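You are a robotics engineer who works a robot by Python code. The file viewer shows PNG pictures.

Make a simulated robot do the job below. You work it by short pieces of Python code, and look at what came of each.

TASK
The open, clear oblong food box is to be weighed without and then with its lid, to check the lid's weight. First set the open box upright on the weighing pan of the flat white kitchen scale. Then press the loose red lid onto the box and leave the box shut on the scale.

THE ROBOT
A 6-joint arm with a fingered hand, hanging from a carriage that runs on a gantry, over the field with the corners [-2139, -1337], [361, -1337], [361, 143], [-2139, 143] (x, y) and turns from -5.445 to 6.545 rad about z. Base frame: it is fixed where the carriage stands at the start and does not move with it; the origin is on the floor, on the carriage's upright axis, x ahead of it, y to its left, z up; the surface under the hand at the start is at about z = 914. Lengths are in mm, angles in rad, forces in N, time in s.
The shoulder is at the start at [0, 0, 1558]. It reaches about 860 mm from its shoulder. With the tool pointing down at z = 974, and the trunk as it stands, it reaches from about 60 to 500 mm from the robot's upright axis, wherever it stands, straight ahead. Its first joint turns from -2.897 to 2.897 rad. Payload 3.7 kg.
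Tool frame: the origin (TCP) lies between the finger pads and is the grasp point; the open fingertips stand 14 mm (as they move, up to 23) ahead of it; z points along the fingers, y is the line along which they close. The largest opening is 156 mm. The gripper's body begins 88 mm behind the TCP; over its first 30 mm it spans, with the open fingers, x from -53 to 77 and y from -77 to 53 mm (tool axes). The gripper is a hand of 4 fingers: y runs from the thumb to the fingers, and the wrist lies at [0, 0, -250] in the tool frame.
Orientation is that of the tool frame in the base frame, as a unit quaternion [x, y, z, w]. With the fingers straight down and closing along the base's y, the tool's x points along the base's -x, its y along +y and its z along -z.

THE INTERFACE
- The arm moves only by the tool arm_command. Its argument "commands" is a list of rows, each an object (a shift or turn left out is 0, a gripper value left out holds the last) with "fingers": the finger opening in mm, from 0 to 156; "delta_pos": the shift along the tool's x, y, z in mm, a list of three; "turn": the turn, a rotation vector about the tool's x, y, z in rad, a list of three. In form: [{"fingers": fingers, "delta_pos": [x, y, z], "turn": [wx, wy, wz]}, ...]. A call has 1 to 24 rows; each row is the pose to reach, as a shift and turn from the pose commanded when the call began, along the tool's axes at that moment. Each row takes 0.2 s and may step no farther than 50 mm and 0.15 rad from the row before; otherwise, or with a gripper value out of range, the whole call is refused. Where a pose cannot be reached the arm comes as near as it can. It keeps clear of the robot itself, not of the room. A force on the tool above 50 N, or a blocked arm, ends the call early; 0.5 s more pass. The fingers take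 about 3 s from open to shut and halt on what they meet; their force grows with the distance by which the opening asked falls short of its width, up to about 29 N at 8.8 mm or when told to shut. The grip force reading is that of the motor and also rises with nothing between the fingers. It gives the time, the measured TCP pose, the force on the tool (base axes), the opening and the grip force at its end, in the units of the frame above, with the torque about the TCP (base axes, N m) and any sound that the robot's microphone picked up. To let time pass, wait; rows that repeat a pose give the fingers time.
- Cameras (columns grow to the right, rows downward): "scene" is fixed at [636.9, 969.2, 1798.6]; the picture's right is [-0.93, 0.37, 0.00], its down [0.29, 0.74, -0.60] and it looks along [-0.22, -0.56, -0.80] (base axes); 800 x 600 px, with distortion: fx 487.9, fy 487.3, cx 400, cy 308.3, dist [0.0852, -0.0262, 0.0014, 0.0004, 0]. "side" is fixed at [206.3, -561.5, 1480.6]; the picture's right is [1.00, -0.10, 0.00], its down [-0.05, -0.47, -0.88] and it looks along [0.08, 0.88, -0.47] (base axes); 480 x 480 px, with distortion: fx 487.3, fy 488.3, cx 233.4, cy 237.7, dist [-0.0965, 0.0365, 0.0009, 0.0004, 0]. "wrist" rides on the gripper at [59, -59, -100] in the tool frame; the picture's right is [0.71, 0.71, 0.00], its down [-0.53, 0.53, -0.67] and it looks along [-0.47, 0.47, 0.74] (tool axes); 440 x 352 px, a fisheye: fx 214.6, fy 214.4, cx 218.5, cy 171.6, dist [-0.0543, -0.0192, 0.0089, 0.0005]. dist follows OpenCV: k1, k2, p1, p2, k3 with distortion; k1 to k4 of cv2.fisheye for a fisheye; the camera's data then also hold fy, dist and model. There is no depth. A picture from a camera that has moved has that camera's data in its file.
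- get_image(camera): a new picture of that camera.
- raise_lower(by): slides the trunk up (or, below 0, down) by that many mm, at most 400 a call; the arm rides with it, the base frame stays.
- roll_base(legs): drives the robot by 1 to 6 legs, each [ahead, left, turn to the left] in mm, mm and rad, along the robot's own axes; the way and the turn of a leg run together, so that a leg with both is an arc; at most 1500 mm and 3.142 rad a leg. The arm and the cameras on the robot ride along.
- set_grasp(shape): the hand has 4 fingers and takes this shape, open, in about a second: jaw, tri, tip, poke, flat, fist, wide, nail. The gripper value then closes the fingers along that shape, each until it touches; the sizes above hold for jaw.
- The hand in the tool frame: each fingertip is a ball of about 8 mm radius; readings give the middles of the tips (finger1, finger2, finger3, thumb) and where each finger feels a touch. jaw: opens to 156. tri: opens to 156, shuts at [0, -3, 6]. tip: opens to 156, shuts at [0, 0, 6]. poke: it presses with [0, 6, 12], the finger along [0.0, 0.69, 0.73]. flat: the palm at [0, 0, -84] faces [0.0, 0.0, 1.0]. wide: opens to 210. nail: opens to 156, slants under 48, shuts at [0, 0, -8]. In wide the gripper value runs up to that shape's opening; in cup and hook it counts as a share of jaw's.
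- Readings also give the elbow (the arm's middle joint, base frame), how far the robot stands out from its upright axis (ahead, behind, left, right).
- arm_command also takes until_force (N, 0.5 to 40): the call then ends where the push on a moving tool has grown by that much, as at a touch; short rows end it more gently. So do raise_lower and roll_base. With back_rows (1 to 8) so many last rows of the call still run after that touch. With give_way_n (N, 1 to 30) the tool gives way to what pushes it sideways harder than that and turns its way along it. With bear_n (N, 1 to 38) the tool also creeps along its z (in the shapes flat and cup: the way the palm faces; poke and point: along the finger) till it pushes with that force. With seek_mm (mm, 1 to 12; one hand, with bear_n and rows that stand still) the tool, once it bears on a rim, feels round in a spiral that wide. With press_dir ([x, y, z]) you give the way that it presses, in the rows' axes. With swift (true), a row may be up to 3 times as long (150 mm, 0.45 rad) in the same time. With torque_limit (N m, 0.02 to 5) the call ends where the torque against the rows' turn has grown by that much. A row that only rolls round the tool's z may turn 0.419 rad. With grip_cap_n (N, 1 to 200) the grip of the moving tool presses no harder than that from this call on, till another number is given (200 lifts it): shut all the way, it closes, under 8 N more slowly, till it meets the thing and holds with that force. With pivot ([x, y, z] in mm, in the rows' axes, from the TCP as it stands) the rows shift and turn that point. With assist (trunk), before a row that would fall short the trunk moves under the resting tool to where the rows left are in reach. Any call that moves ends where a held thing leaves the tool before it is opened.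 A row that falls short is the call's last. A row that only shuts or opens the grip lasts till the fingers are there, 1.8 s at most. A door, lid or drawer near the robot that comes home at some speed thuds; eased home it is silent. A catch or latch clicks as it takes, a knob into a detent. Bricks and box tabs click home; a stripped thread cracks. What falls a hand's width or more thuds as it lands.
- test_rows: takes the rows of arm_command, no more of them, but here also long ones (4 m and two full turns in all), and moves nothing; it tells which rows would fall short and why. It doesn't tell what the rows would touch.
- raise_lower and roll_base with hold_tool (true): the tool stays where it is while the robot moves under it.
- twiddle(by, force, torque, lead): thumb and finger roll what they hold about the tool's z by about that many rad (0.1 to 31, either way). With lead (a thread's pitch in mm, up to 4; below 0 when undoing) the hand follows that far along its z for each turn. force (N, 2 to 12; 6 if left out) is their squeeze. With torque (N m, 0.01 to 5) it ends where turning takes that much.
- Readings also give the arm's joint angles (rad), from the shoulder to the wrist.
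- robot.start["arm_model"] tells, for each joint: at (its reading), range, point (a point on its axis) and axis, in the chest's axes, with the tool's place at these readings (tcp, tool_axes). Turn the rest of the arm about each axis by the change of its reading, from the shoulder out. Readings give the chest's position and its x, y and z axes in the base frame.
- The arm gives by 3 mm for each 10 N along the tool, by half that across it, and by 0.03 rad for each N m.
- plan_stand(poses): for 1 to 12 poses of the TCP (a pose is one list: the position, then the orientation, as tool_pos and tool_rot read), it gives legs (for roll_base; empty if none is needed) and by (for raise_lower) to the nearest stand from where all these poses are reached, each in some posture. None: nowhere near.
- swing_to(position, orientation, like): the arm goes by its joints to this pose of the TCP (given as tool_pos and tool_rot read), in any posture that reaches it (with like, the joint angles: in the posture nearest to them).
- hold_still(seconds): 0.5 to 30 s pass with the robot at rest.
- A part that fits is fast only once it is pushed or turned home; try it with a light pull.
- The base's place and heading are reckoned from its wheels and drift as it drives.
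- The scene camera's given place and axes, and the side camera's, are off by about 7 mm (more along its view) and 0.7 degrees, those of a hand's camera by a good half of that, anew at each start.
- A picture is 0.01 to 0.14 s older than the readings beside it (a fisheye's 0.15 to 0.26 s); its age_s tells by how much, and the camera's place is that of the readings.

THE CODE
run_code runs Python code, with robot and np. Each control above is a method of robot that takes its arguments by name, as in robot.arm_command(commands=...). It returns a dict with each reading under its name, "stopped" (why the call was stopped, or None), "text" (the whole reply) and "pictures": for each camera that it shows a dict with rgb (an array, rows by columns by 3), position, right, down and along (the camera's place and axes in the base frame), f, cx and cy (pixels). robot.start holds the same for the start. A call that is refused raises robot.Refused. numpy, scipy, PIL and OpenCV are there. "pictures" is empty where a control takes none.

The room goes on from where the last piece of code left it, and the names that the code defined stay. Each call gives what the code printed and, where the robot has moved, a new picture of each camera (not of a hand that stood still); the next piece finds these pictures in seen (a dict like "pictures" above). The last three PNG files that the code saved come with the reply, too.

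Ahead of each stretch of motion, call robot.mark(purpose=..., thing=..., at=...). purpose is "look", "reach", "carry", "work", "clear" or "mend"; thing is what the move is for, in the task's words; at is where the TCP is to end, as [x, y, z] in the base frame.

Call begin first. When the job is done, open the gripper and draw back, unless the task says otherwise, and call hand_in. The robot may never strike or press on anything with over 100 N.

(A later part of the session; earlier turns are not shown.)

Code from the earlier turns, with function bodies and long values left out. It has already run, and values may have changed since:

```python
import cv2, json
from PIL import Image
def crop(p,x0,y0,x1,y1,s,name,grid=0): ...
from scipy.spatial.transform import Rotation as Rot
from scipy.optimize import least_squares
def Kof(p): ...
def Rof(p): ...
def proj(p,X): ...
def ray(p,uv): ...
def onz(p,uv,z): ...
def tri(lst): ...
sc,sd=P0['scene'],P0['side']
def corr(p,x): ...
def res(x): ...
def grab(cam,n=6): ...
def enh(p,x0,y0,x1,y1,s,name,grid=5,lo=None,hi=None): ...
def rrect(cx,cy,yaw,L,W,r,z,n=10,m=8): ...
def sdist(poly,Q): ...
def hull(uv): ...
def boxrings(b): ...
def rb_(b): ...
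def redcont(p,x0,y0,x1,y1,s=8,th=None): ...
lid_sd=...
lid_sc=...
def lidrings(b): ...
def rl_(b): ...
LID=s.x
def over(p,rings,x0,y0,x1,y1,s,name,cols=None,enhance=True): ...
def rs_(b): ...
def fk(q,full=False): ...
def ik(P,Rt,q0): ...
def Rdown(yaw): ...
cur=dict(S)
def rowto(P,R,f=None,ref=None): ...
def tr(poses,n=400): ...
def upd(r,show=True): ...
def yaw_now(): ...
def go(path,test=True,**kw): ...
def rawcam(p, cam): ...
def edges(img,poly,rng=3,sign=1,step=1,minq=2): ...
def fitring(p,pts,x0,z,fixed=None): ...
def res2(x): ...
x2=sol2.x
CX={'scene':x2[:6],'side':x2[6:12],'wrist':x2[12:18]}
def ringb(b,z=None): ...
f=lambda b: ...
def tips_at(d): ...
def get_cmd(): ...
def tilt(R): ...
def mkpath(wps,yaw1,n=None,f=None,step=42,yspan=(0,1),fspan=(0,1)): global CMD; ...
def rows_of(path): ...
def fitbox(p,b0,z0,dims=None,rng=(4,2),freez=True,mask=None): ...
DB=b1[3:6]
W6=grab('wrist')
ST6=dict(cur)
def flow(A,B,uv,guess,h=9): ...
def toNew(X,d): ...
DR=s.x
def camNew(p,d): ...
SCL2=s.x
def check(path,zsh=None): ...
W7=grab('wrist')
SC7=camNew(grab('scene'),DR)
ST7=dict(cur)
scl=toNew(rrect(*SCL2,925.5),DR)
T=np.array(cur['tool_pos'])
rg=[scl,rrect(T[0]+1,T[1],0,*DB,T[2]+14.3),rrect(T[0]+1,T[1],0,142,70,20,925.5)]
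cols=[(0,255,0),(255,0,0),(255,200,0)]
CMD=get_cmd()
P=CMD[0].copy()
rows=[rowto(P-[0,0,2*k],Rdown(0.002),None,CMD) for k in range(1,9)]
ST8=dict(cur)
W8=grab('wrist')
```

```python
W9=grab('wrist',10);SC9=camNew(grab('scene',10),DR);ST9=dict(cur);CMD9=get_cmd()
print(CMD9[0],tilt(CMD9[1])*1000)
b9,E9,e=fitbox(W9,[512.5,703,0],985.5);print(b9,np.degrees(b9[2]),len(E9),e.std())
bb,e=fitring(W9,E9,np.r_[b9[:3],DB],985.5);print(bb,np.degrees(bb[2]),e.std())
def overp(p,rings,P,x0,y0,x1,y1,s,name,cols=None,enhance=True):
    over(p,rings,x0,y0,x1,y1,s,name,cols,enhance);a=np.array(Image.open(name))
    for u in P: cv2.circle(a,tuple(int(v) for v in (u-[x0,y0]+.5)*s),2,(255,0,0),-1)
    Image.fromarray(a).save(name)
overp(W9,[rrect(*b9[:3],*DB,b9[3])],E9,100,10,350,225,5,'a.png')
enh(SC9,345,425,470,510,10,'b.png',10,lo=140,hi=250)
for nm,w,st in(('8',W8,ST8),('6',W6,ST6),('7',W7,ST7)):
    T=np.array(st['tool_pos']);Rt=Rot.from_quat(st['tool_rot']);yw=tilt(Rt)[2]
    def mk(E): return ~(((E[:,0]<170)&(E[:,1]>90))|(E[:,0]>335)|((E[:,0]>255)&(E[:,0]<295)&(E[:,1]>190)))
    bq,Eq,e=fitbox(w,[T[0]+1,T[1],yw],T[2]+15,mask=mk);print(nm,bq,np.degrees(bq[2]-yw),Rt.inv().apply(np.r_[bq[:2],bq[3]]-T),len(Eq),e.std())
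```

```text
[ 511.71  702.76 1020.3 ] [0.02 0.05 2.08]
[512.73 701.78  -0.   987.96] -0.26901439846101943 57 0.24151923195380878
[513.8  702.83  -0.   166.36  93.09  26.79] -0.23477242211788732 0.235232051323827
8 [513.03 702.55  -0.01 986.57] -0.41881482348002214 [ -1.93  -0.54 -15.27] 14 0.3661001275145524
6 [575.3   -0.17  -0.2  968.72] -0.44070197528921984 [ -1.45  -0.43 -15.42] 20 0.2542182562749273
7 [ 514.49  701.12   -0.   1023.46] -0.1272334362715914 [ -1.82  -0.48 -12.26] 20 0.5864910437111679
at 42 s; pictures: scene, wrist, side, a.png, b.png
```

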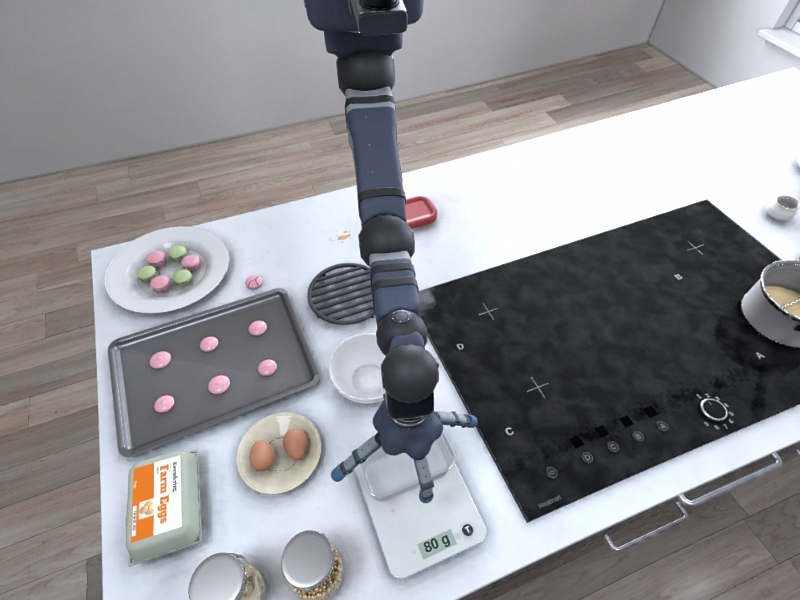

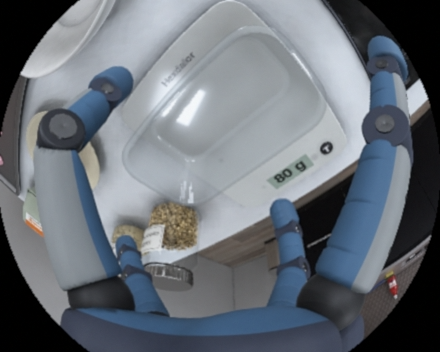

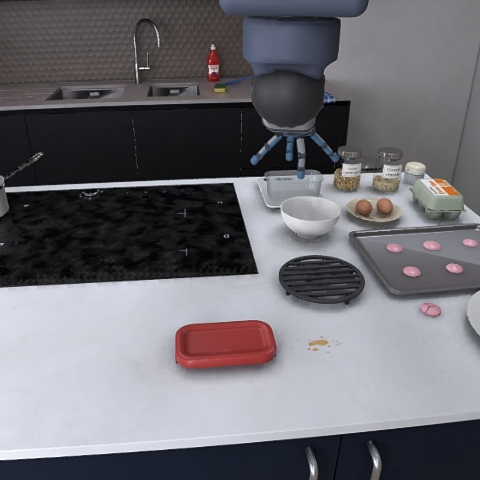

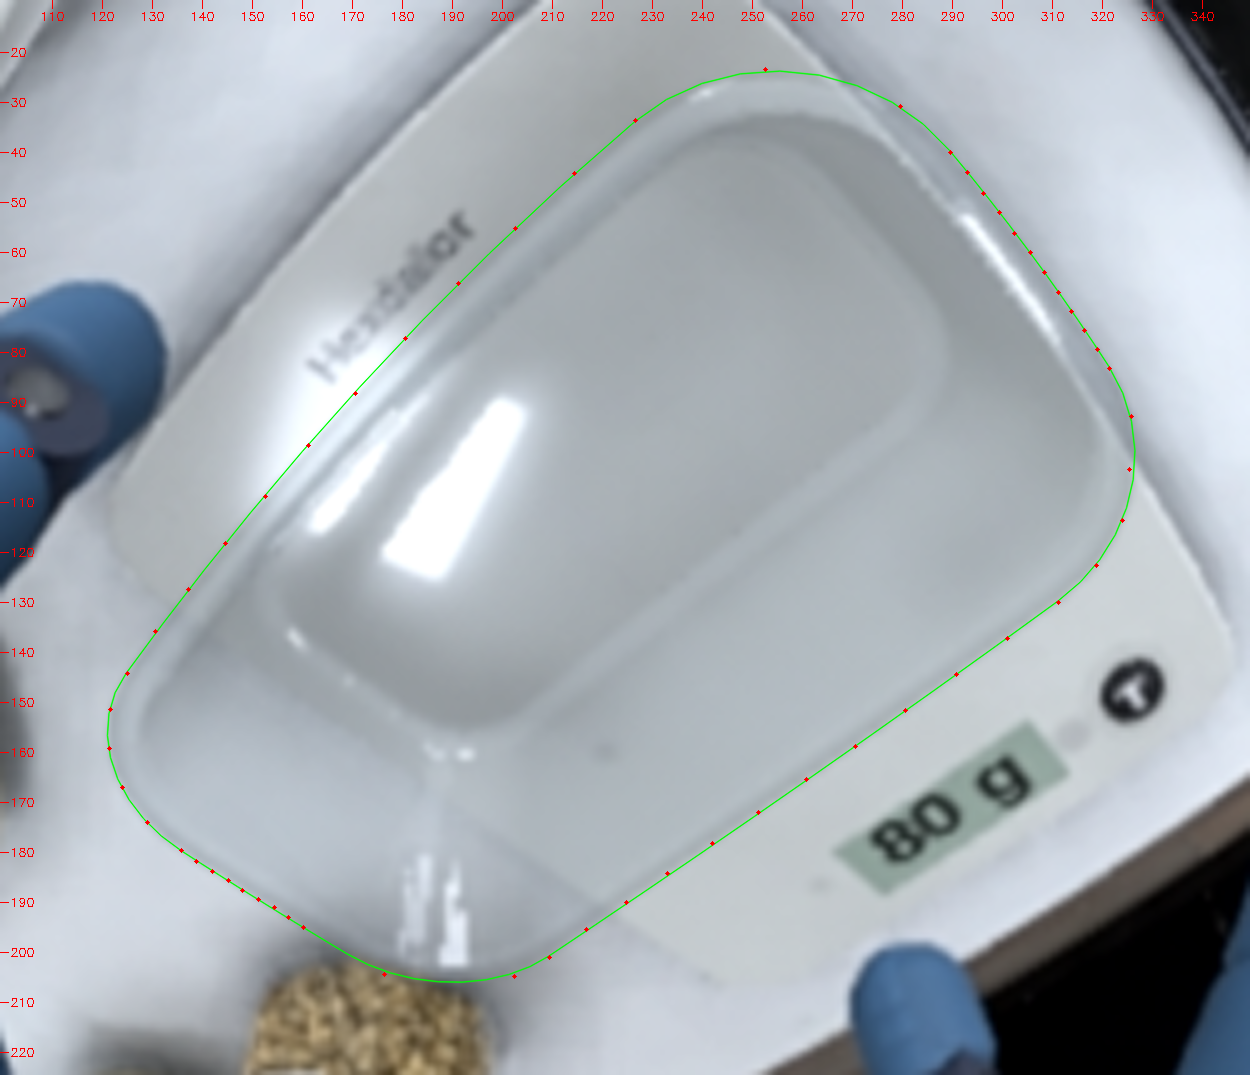

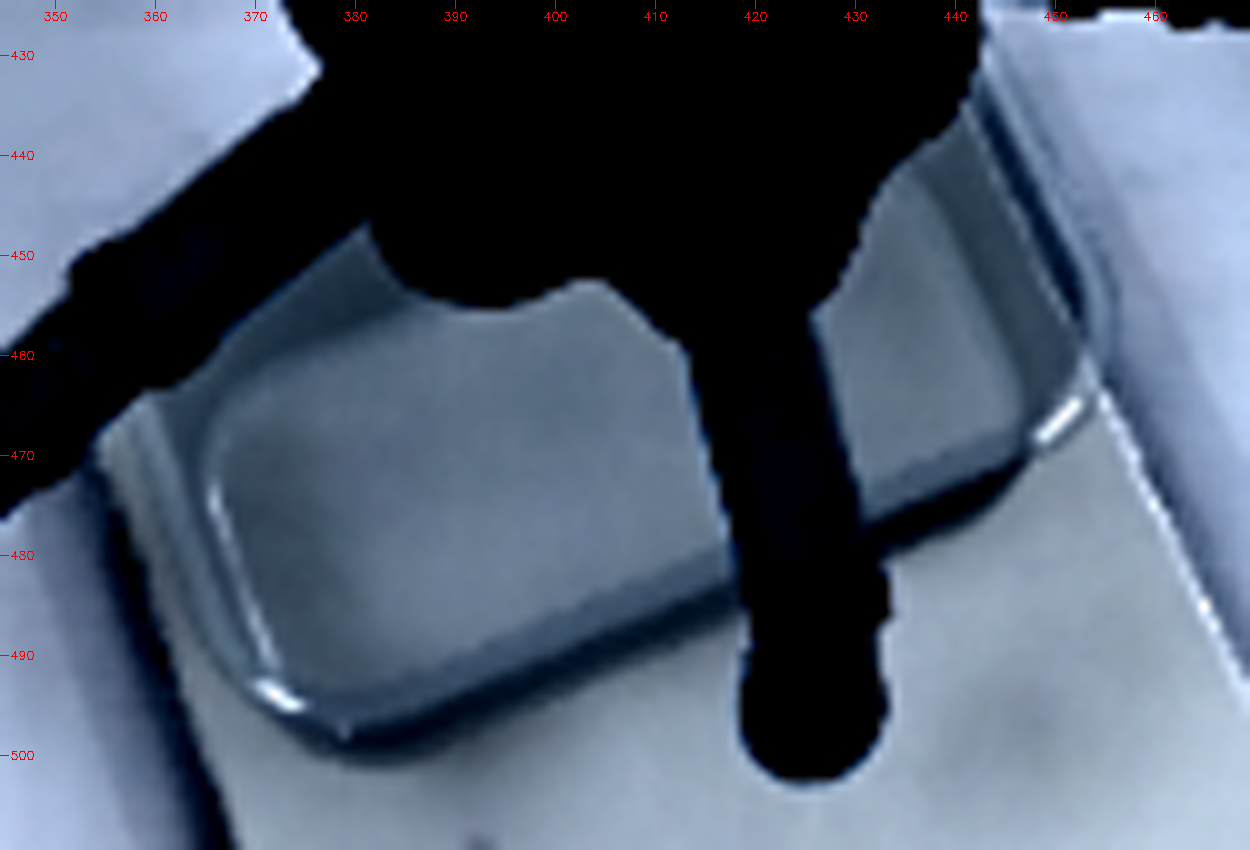

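```python
robot.mark(purpose='reach',thing='red lid',at=[263,80,931])
r=upd(robot.raise_lower(by=218),False)
path=mkpath([(482,630,1142),(440,540,1075),(365,405,1038),(285,280,1020),(245,170,1003),(263,80,983)],-0.002,n=24,f=(130,136))
print(np.array([p[0] for p in path]).T);Q=check(path)
r=go(path)
```

```text
[[ 510.86  508.11  503.39  496.49  487.31  476.02  463.09  448.52  431.91  413.88  394.94  375.32  354.85  332.4   309.89  289.66  272.22  255.73  245.76
   245.93  250.19  255.97  260.84  263.  ]
 [ 699.5   692.33  680.48  663.77  642.23  616.42  587.91  557.22  524.17  490.37  456.41  422.46  388.8   356.19  323.54  289.48  253.98  218.19  181.84
   147.79  119.42   98.28   85.09   80.  ]
 [1234.23 1222.01 1203.5  1180.37 1154.75 1128.91 1104.41 1083.57 1068.74 1057.65 1048.75 1041.38 1035.14 1030.24 1025.95 1021.38 1016.2  1010.95 1005.11
   998.67  992.49  987.51  984.27  983.  ]]
maxerr 0.0 min [-2.29 -0.58  0.    0.76  0.   -2.   -0.26] max [ 0.05  1.11  0.    2.28  0.   -1.63  2.09] maxstep [0.28 0.12 0.   0.13 0.   0.05 0.28]
time: 50.4
tool_pos: [263.0, 81.1, 983.6]
tool_rot: [0.001, 1.0, 0.0, 0.001]
wrist_force: [-0.1, -0.1, 0.2]
wrist_torque: [-0.02, -0.01, 0.0]
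opening: 135.4
grasp_force: 0.1
shape: tip
fingertips: [[115.0, 0.5, -10.5], [0.9, 76.4, 6.4], [-115.0, -0.6, -11.1], [0.0, -75.5, 5.9]]
joint angles: [-2.302, -0.583, 0.0, 2.208, 0.031, -1.627, 2.066]
elbow: [493.9, 213.0, 1254.0]
joints allow a turn about the tool's z of: [1.047, -5.061]
trunk travel left (down, up): [-624.0, 55.0]
robot x, y, heading: [360.9, 137.7, 1.364]
stands out: [292.0, 167.0, 208.0, 190.0]
chest position: [360.6, 135.3, 1555.6]
chest axes: [[0.2049, 0.9788, 0.0], [-0.9788, 0.2049, 0.0], [0.0, 0.0, 1.0]]
at 50 s; pictures: scene, wrist, side
```

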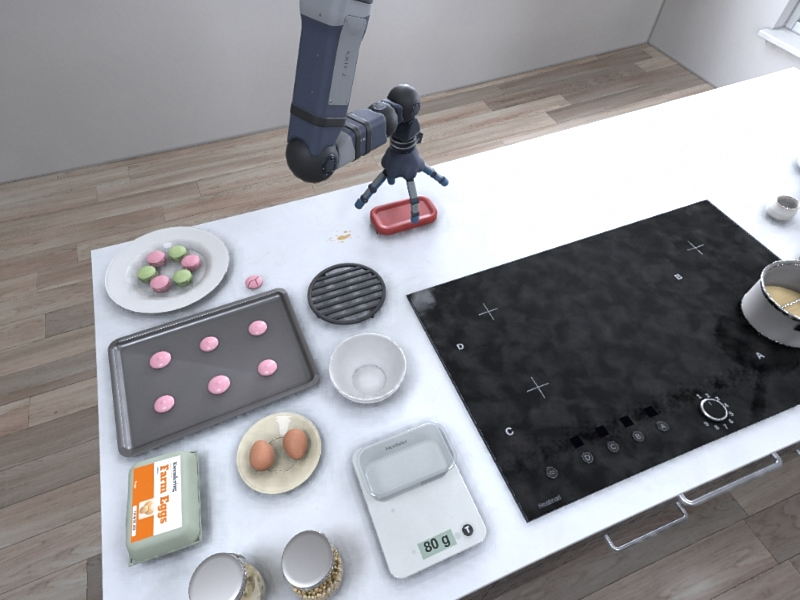

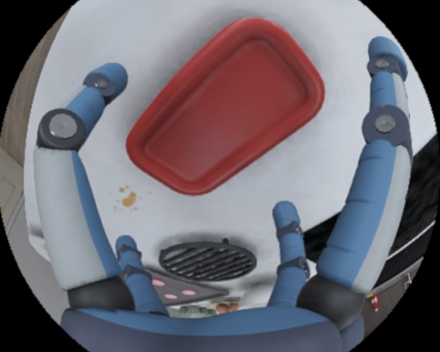

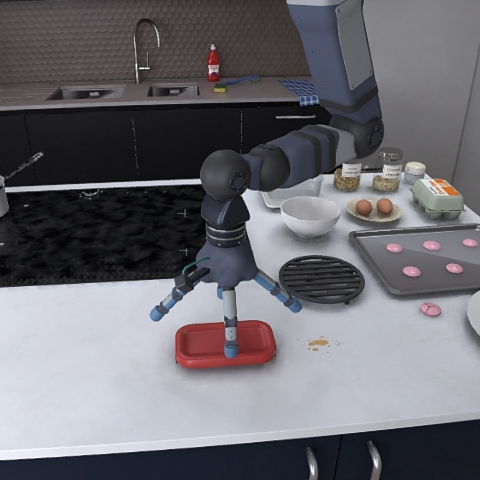

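```python
W10=grab('wrist',10);SC10=camNew(grab('scene',10),DR);SD10=camNew(grab('side',10),DR);ST10=dict(cur)
# lid in the refined fixed cameras (new frame)
SCn=camNew(corr(sc,CX['scene']),DR);SDn=camNew(corr(sd,CX['side']),DR)
def rl2(b):
    t=np.vstack(lidrings(b));return np.r_[sdist(hull(proj(SDn,t)),lid_sd),sdist(hull(proj(SCn,t)),lid_sc)]
s=least_squares(rl2,LID);LID2=s.x;print('lid fixed cams',LID2,np.degrees(LID2[2]),np.std(s.fun))
def lum(p): return p['f32'][...,1]*.6+p['f32'][...,2]*.4
def lidedges(p,L,rng=4):
    H=hull(proj(p,np.vstack(lidrings(L))))
    d=np.r_[0,np.cumsum(np.linalg.norm(np.diff(np.vstack([H,H[:1]]),axis=0),axis=1))];u=np.arange(0,d[-1],5)
    poly=np.c_[np.interp(u,d,np.r_[H[:,0],H[0,0]]),np.interp(u,d,np.r_[H[:,1],H[0,1]])]
    return edges(lum(p),poly,rng,minq=8)
L=LID2.copy()
for rg in(6,3):
    E10=lidedges(W10,L,rg)
    f=lambda v:sdist(hull(proj(W10,np.vstack(lidrings(np.r_[v,L[6:]])))),E10)
    s=least_squares(f,L[:6],loss='soft_l1',f_scale=.3);L=np.r_[s.x,L[6:]]
print(L,np.degrees(L[2]),len(E10),s.fun.std());L10=L.copy()
overp(W10,lidrings(L)[::2],E10,110,5,340,210,6,'a.png',enhance=False)
tp=np.array(cur['tool_pos'])+Rot.from_quat(cur['tool_rot']).apply(cur['fingertips']);print(proj(SD10,tp),proj(SC10,tp))
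crop(SD10,140,280,310,380,7,'b.png',10)
over(SC10,[rrect(*b9[:3],*DB,b9[3])],340,410,470,510,9,'c.png')
```

```text
lid fixed cams [262.67  80.72  -0.01 169.98  99.74  30.9  918.46 933.8 ] -0.5281439828506929 0.28461804472720953
[262.84  82.56  -0.   171.17  98.2   30.1  918.46 933.8 ] -0.12618966054134123 112 0.41473999328246597
[[154.5  314.19]
 [220.53 292.29]
 [292.96 305.58]
 [228.71 348.19]] [[445.41 182.73]
 [415.57 218.36]
 [359.79 204.89]
 [392.49 180.97]]
at 50 s; pictures: a.png, b.png, c.png
```

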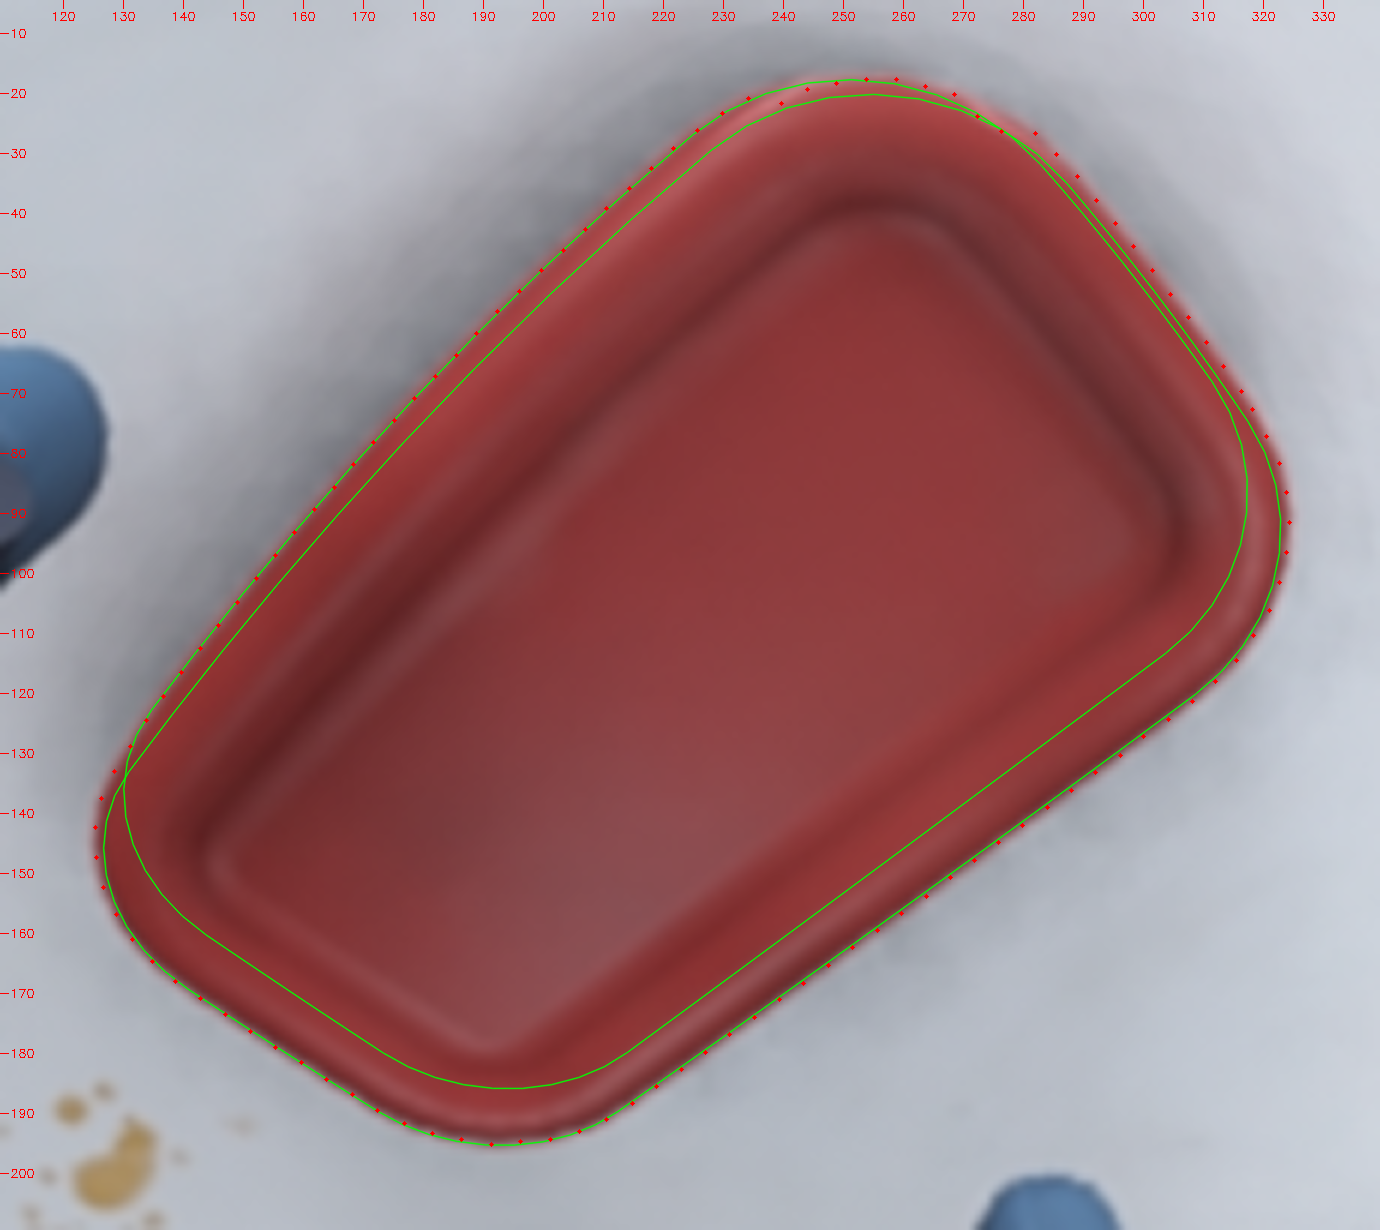

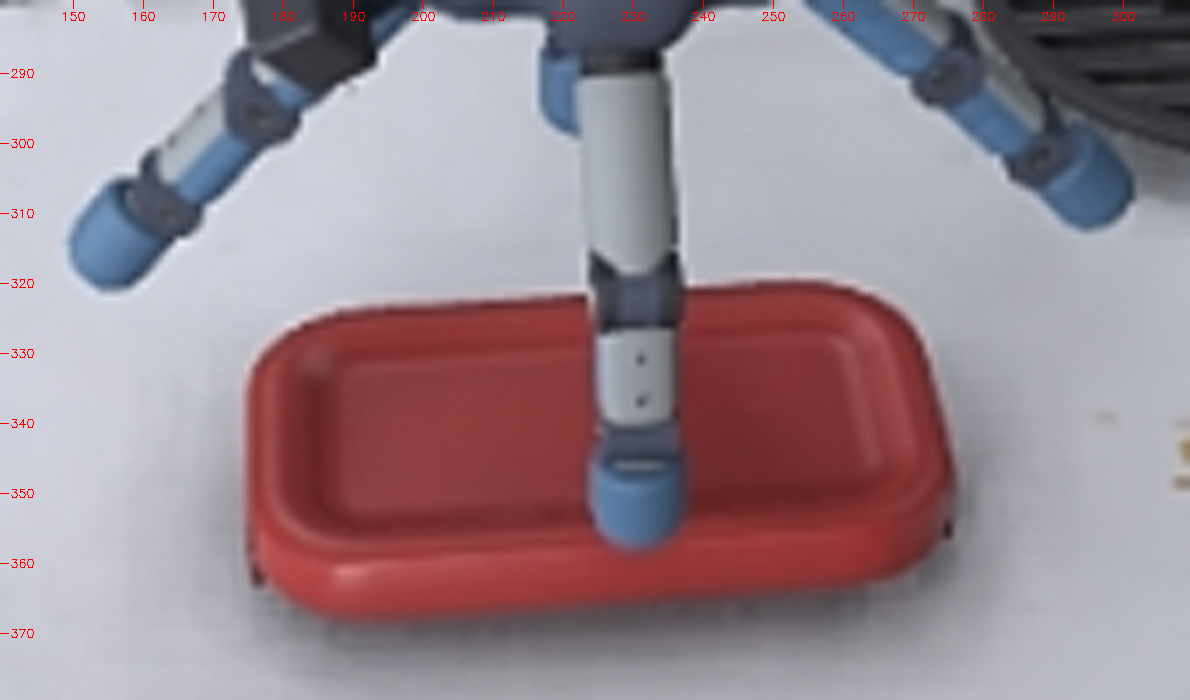

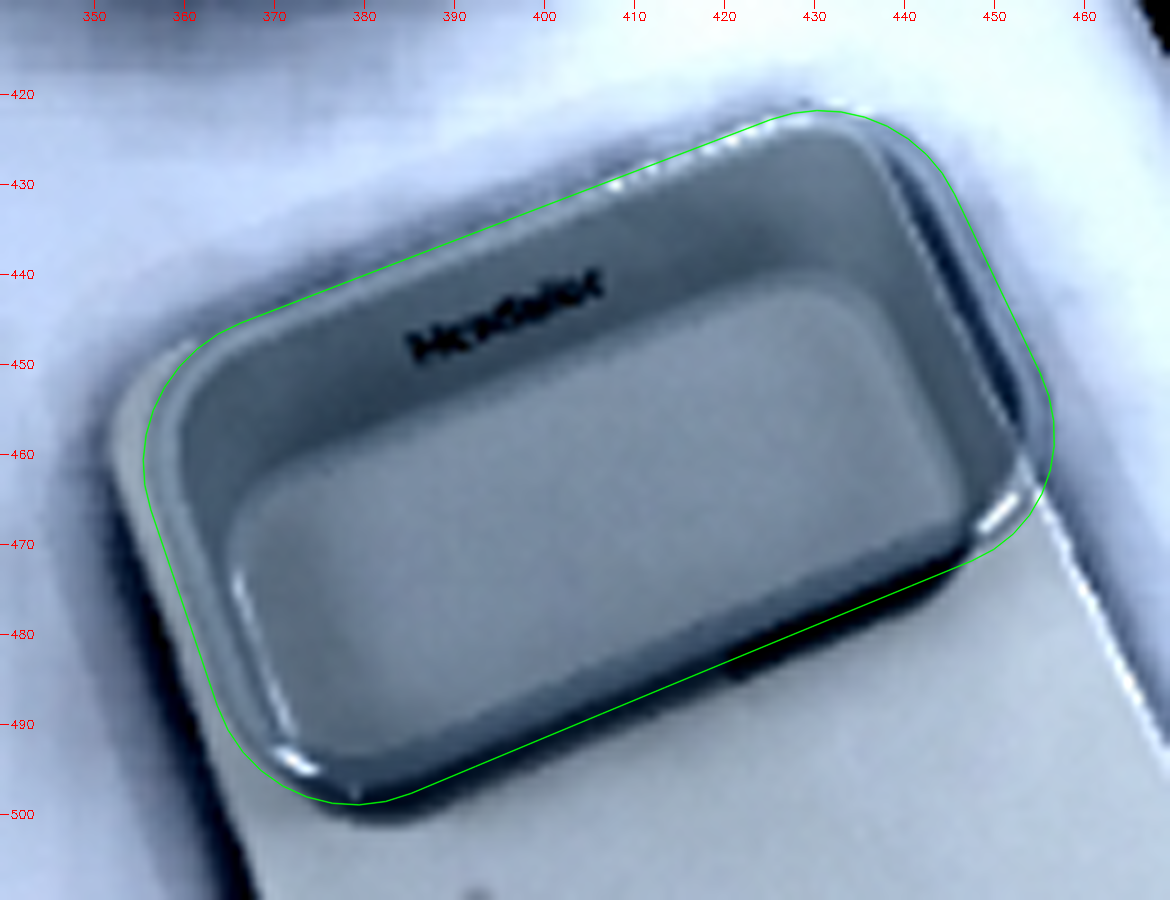

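```python
r=go(mkpath([(262.5,81.7,955),(262.5,81.7,930.5)],-0.003,n=5,f=(135,120),fspan=(.2,1)))
W11=grab('wrist',8);ST11=dict(cur)
r=upd(robot.arm_command(commands=[{'fingers':86},{'fingers':86}],grip_cap_n=8))
```

```text
time: 51.9
tool_pos: [261.4, 82.7, 930.3]
tool_rot: [0.001, 1.0, 0.0, 0.001]
wrist_force: [0.0, -0.2, 0.2]
wrist_torque: [0.0, 0.03, 0.01]
opening: 119.9
grasp_force: 0.0
shape: tip
fingertips: [[113.6, -0.2, -11.3], [-0.2, 67.3, 6.7], [-112.0, 0.4, -8.9], [-0.6, -69.2, 6.6]]
joint angles: [-2.251, -0.55, 0.0, 1.99, -0.021, -1.44, 2.066]
elbow: [491.1, 202.2, 1249.6]
joints allow a turn about the tool's z of: [0.873, -5.061]
trunk travel left (down, up): [-624.0, 55.0]
robot x, y, heading: [360.9, 137.7, 1.364]
stands out: [292.0, 166.0, 210.0, 187.0]
chest position: [358.3, 135.1, 1557.5]
chest axes: [[0.2049, 0.9788, 0.0], [-0.9788, 0.2049, 0.0], [0.0, 0.0, 1.0]]
time: 53.6
tool_pos: [261.5, 82.8, 930.5]
tool_rot: [0.001, 1.0, -0.001, 0.001]
wrist_force: [0.8, -0.3, -0.1]
mean force: [-0.05, 0.02, 0.17]
wrist_torque: [0.01, -0.01, -0.03]
opening: 92.1
grasp_force: 8.0
shape: tip
fingertips: [[100.3, -0.9, -1.0], [0.1, 52.3, 6.0], [-99.0, 0.3, 0.6], [-0.7, -57.8, 6.7]]
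touch: [-, [0.1, 46.9, 5.7], -, [0.5, -50.4, 6.3]]
joint angles: [-2.25, -0.552, 0.0, 1.991, -0.023, -1.44, 2.066]
elbow: [491.1, 202.2, 1249.6]
joints allow a turn about the tool's z of: [0.873, -5.061]
trunk travel left (down, up): [-624.0, 55.0]
robot x, y, heading: [360.9, 137.7, 1.364]
stands out: [292.0, 166.0, 195.0, 187.0]
chest position: [358.3, 135.1, 1557.4]
chest axes: [[0.2049, 0.9788, 0.0], [-0.9788, 0.2049, 0.0], [0.0, 0.0, 1.0]]
at 54 s; pictures: scene, wrist, side
```

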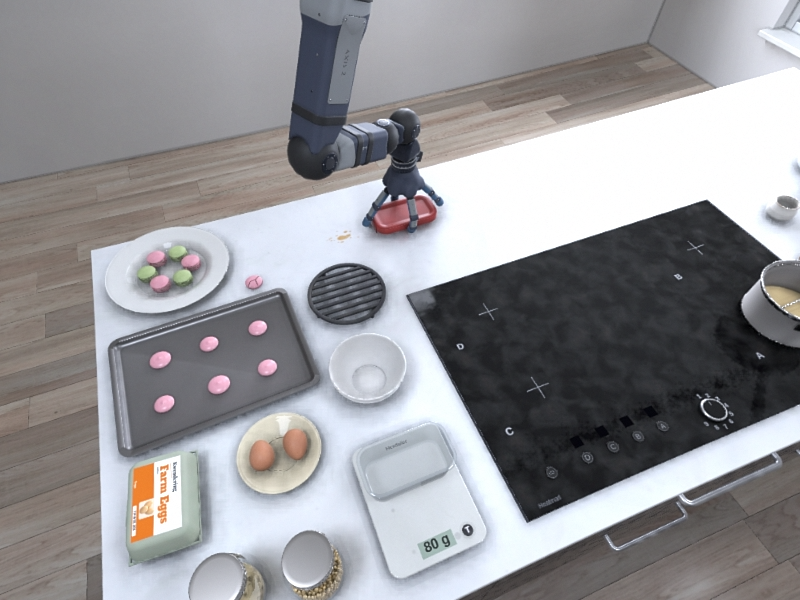

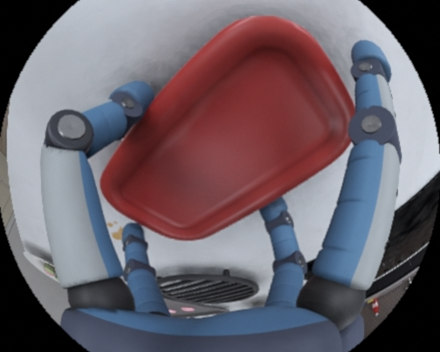

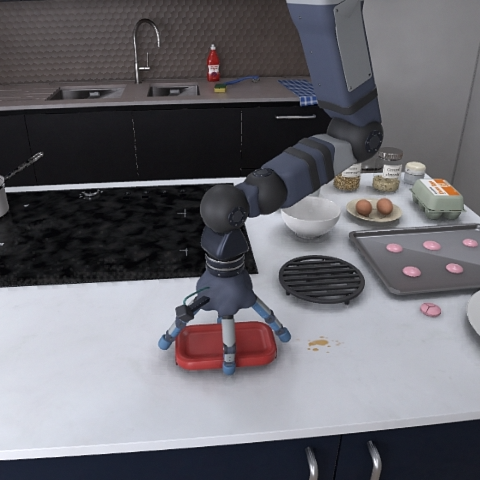

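```python
W12=grab('wrist',10);SD12=camNew(grab('side',8),DR);SC12=camNew(grab('scene',8),DR);ST12=dict(cur)
crop(SD12,150,300,300,385,8,'b.png',10)
def notfinger(p,E):
    a=p['f32'];bl=(a[...,2]-a[...,0]>18).astype(np.uint8)|((a.mean(2)<75)&(a[...,0]-a[...,2]<15)).astype(np.uint8)
    bl=cv2.dilate(bl,np.ones((7,7),np.uint8));I=np.clip(np.round(E).astype(int),0,[439,351]);return bl[I[:,1],I[:,0]]==0
E11=lidedges(W11,L10,5);E11=E11[notfinger(W11,E11)]
def f(v):
    t=np.vstack(lidrings(v));t2=t+[*( [0,0,0])]
    return np.r_[sdist(hull(proj(W10,t)),E10),sdist(hull(proj(W11,t)),E11),(v[7]-v[6]-15.3)/2]
s=least_squares(f,L10,loss='soft_l1',f_scale=.3,diff_step=None,x_scale=[1,1,.01,1,1,1,1,1]);L11=s.x;print(L11,np.degrees(L11[2]),s.fun.std());print(np.round(s.fun,1))
overp(W11,lidrings(L11)[::2],E11,90,5,370,250,5,'a.png',enhance=False)
over(W12,lidrings(L11)[::2],90,5,370,250,5,'c.png',enhance=False)
```

```text
[263.69  83.92  -0.   173.71  99.85  30.83 917.53 931.03] -0.2799646256809657 0.6113355959107866
[ 0.2  0.1  0.4  0.4  0.4  0.2  0.2  0.3 -0.1 -0.  -0.3 -0.2 -0.2 -0.3 -0.1 -0.2 -0.2 -0.3 -0.3 -0.2 -0.1 -0.2 -0.1 -0.1 -0.2 -0.3 -0.2 -0.1 -0.2 -0.2 -0.3
 -0.2 -0.1 -0.2 -0.2 -0.2  0.   0.1 -0.3  0.2 -0.1 -0.1  0.   0.3  0.2  0.3  0.2  0.5  0.6  0.5  0.6  0.5  0.6  0.7  0.7  0.7  0.7  0.7  0.6  0.2  0.1  0.1
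  0.2  0.3  0.2  0.2  0.3  0.3  0.4  0.5  0.4  0.5  0.6  0.6  0.6  0.6  0.7  0.7  0.8  0.9  0.8  0.8  0.8  0.9  1.   1.   1.1  1.1  1.   0.9  1.3 -1.5 -0.2
  0.3  0.6  1.   0.5  0.5 -1.5 -2.1  0.9  0.4  0.3  0.1  0.1  0.1  0.1  0.1  0.2  0.2  0.3  0.3 -0.2  0.3 -0.2 -3.1 -0.8 -0.7 -0.5 -0.2  0.4 -0.3 -0.4 -0.8
 -1.7 -3.4 -3.6  0.3 -0.1 -0.3 -0.2 -0.2 -0.3 -0.2 -0.2 -0.2 -0.2 -0.1 -0.1 -0.1  0.   0.  -0.1  0.   0.1  0.2  0.5  0.5  0.8  0.6  0.9  0.5  0.8  0.3  0.3
  0.2  0.3  0.5  0.4  0.6  0.4  0.5  0.5  0.3  0.4  0.5  0.2  0.2  0.1  0.   0.1  0.   0.   0.1 -0.1 -0.2 -0.2 -0.1 -0.3 -0.3 -0.4 -0.7 -0.6 -0.8 -0.9 -0.6
 -0.7 -0.3 -0.5 -0.1 -0.3 -0.3 -0.2 -0.2 -0.1 -0.2 -0.1 -0.2 -0.3 -0.4 -0.5 -0.3 -0.1  0.   0.  -0.1 -0.1 -0.4 -0.3 -0.2 -0.5 -0.2 -0.3 -0.6 -0.7 -0.5 -0.5
 -0.5 -0.4 -0.4 -0.7 -0.7 -0.5 -0.8 -0.7 -0.7 -0.3 -0.1 -0.3 -0.1  0.  -0.1 -0.2 -0.2 -0.2 -0.2 -0.   0.3 -0.   0.   0.   0.3  0.4  0.3  0.2  0.1  0.  -0.2
 -0.9]
at 54 s; pictures: b.png, a.png, c.png
```

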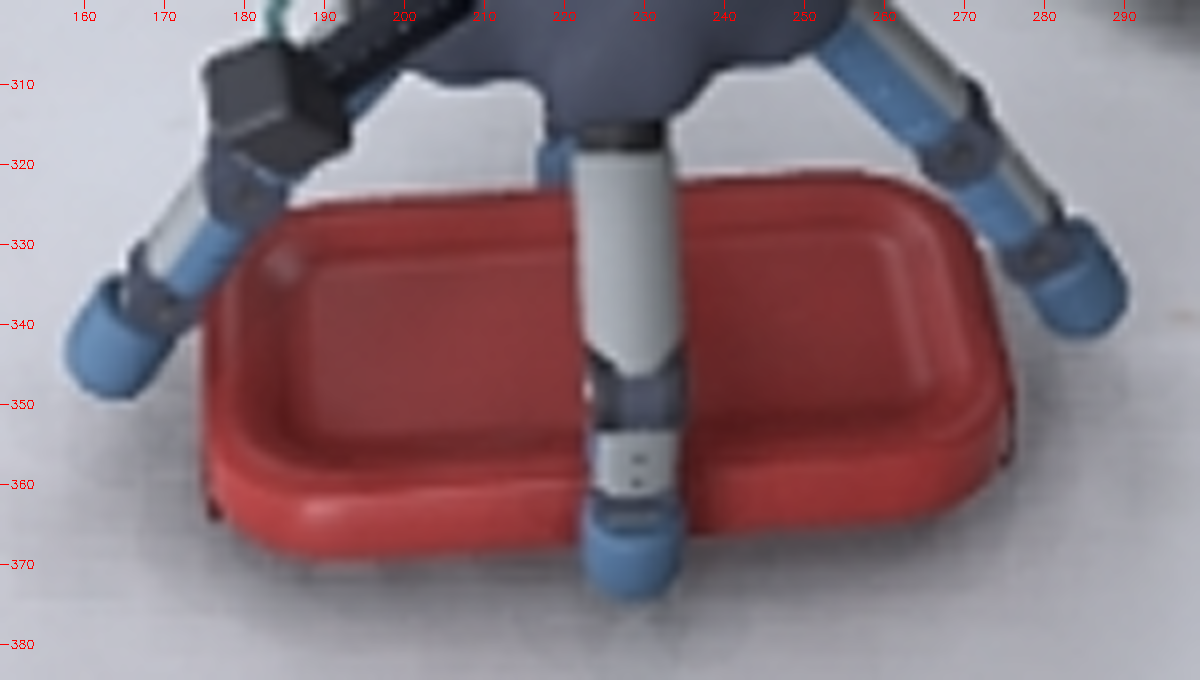

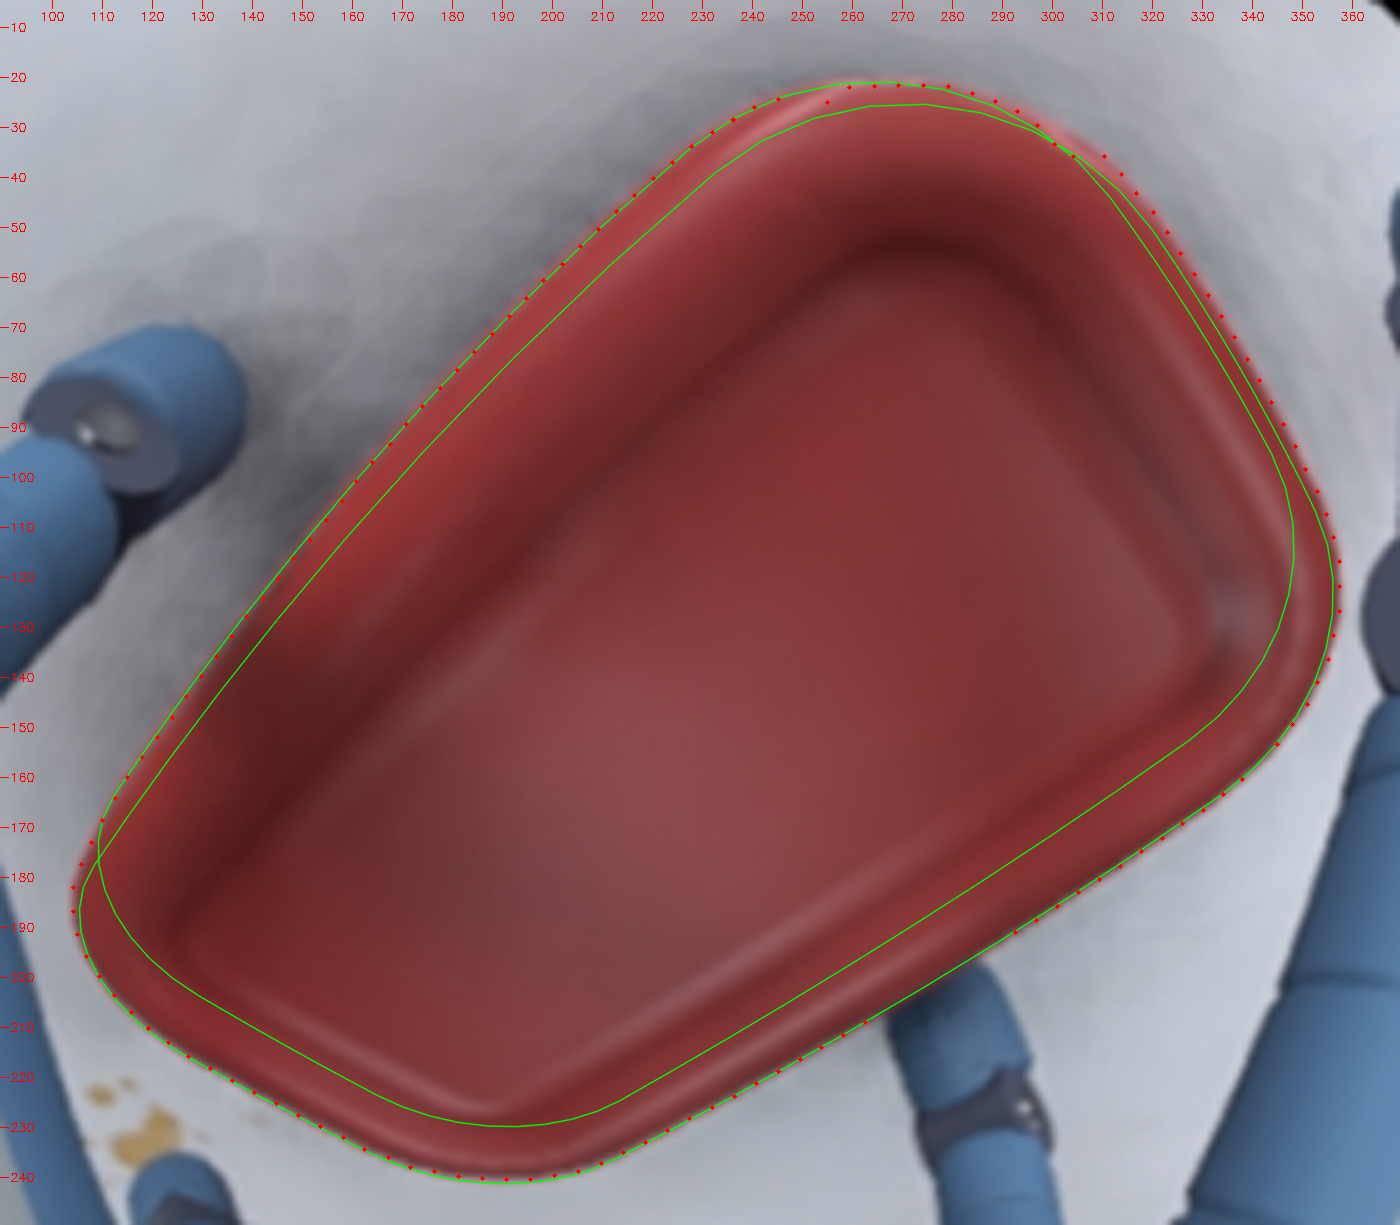

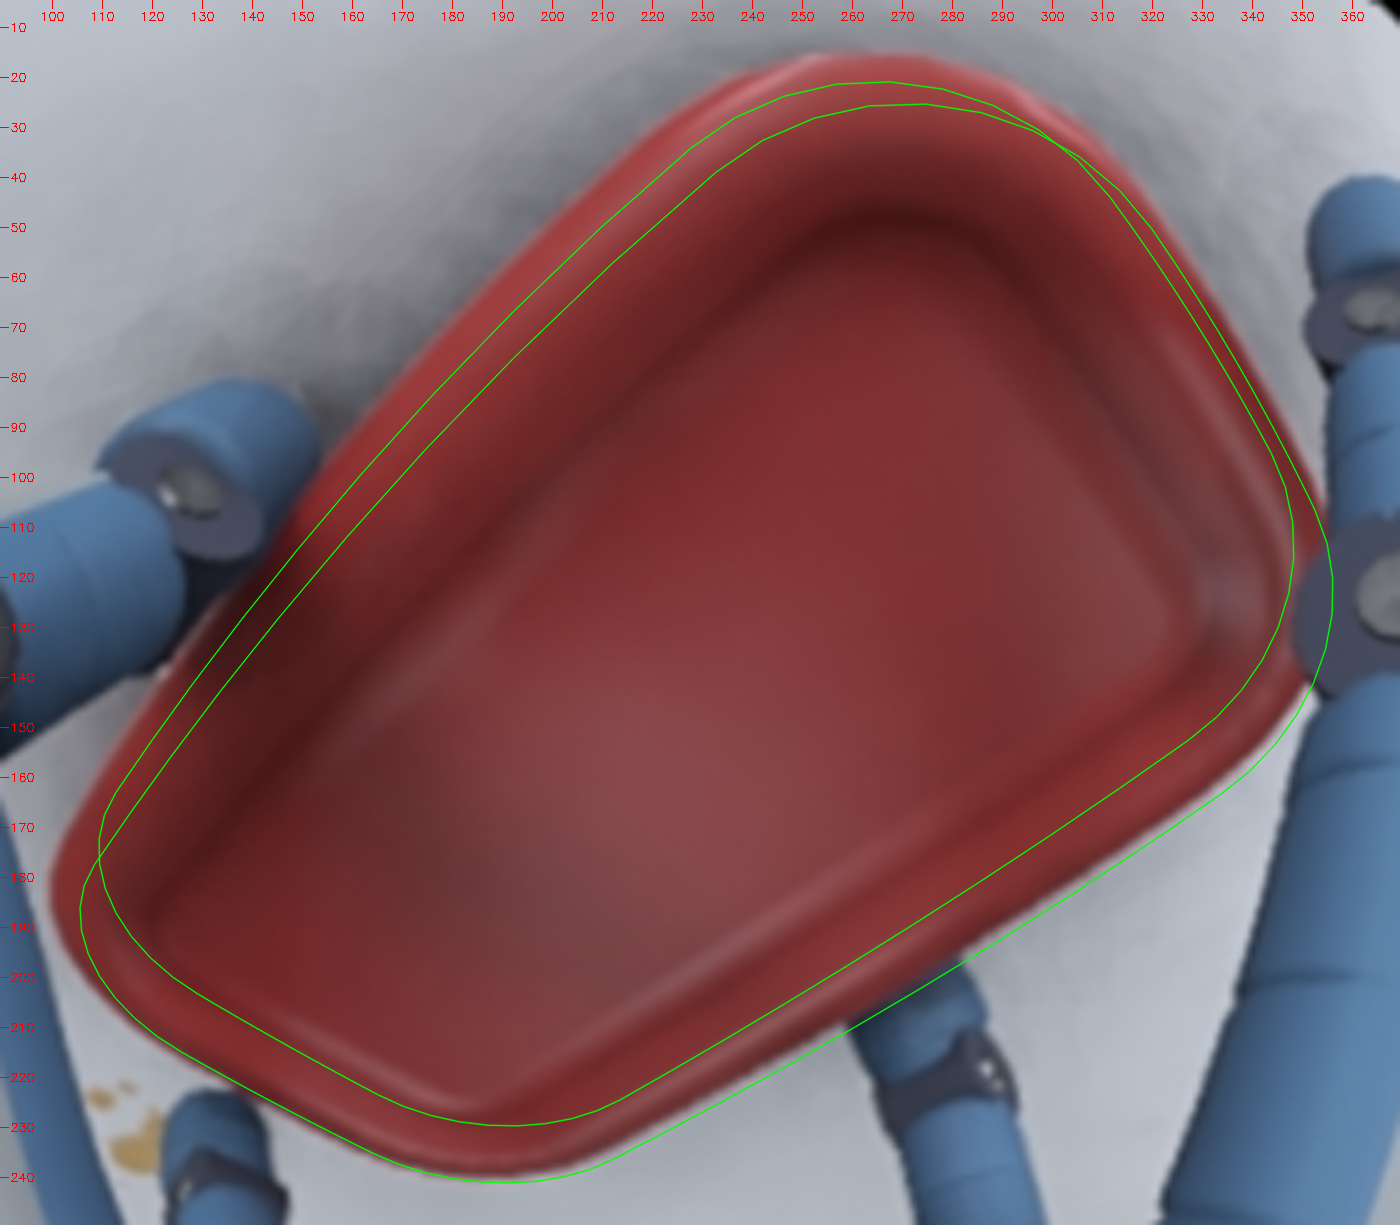

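```python
robot.mark(purpose='carry',thing='red lid',at=[511,704,992])
path=mkpath([(261.5,83,955),(256,105,992),(248,180,1010),(285,280,1022),(365,405,1038),(440,540,1075),(482,630,1141),(511,704,1238)],-0.002,n=24)
print(np.array([p[0] for p in path]).T);Q=check(path)
r=go(path)
if r and not r['stopped'] and r['grasp_force']>5:
    W13=grab('wrist',4);SD13=camNew(grab('side',8),DR);SC13=camNew(grab('scene',6),DR);ST13=dict(cur)
    crop(SD13,250,60,340,130,12,'a.png',10);crop(SC13,350,300,500,420,8,'b.png',10)
```

```text
[[ 261.9   261.59  259.55  254.95  250.14  248.21  258.76  276.87  295.84  318.33  342.31  365.1   386.06  406.34  425.72  443.81  459.85  473.9   485.83
   495.41  502.51  507.27  510.    511.  ]
 [  82.38   82.85   89.51  111.14  146.08  185.77  225.8   263.5   300.73  336.    370.26  405.16  440.92  476.69  512.36  547.62  580.71  611.33  639.12
   662.4   680.47  693.29  701.05  704.  ]
 [ 936.8   952.    974.34  995.1  1004.5  1010.91 1016.04 1020.08 1024.47 1028.47 1032.69 1038.03 1044.97 1053.64 1064.52 1078.45 1098.7  1123.57 1150.18
  1176.69 1200.78 1220.11 1232.9  1238.  ]]
maxerr 0.0 min [-2.28 -0.6   0.    0.7  -0.   -1.99 -0.26] max [ 0.06  1.15  0.    2.29  0.   -1.46  2.07] maxstep [0.33 0.12 0.   0.14 0.   0.08 0.33]
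time: 58.7
tool_pos: [511.2, 703.2, 1238.2]
tool_rot: [0.001, 1.0, -0.001, 0.0]
wrist_force: [-0.2, 0.2, -0.1]
wrist_torque: [-0.02, 0.0, 0.05]
opening: 92.0
grasp_force: 7.7
shape: tip
fingertips: [[95.9, -0.7, 1.4], [-0.6, 50.9, 6.1], [-93.0, 0.3, 2.7], [-0.7, -57.8, 6.7]]
touch: [[87.1, -0.2, -4.9], [0.1, 46.6, 6.3], [-83.2, -0.2, -7.6], [-0.6, -51.0, 6.4]]
joint angles: [0.054, 1.15, 0.0, 0.693, -0.005, -1.845, -0.253]
elbow: [441.8, 449.0, 1449.7]
joints allow a turn about the tool's z of: [3.142, -2.793]
trunk travel left (down, up): [-624.0, 55.0]
robot x, y, heading: [360.9, 137.7, 1.364]
stands out: [670.0, 94.0, 94.0, 134.0]
chest position: [358.3, 135.2, 1557.2]
chest axes: [[0.2049, 0.9788, 0.0001], [-0.9788, 0.2049, 0.0], [0.0, -0.0001, 1.0]]
at 59 s; pictures: scene, wrist, side, a.png, b.png
```

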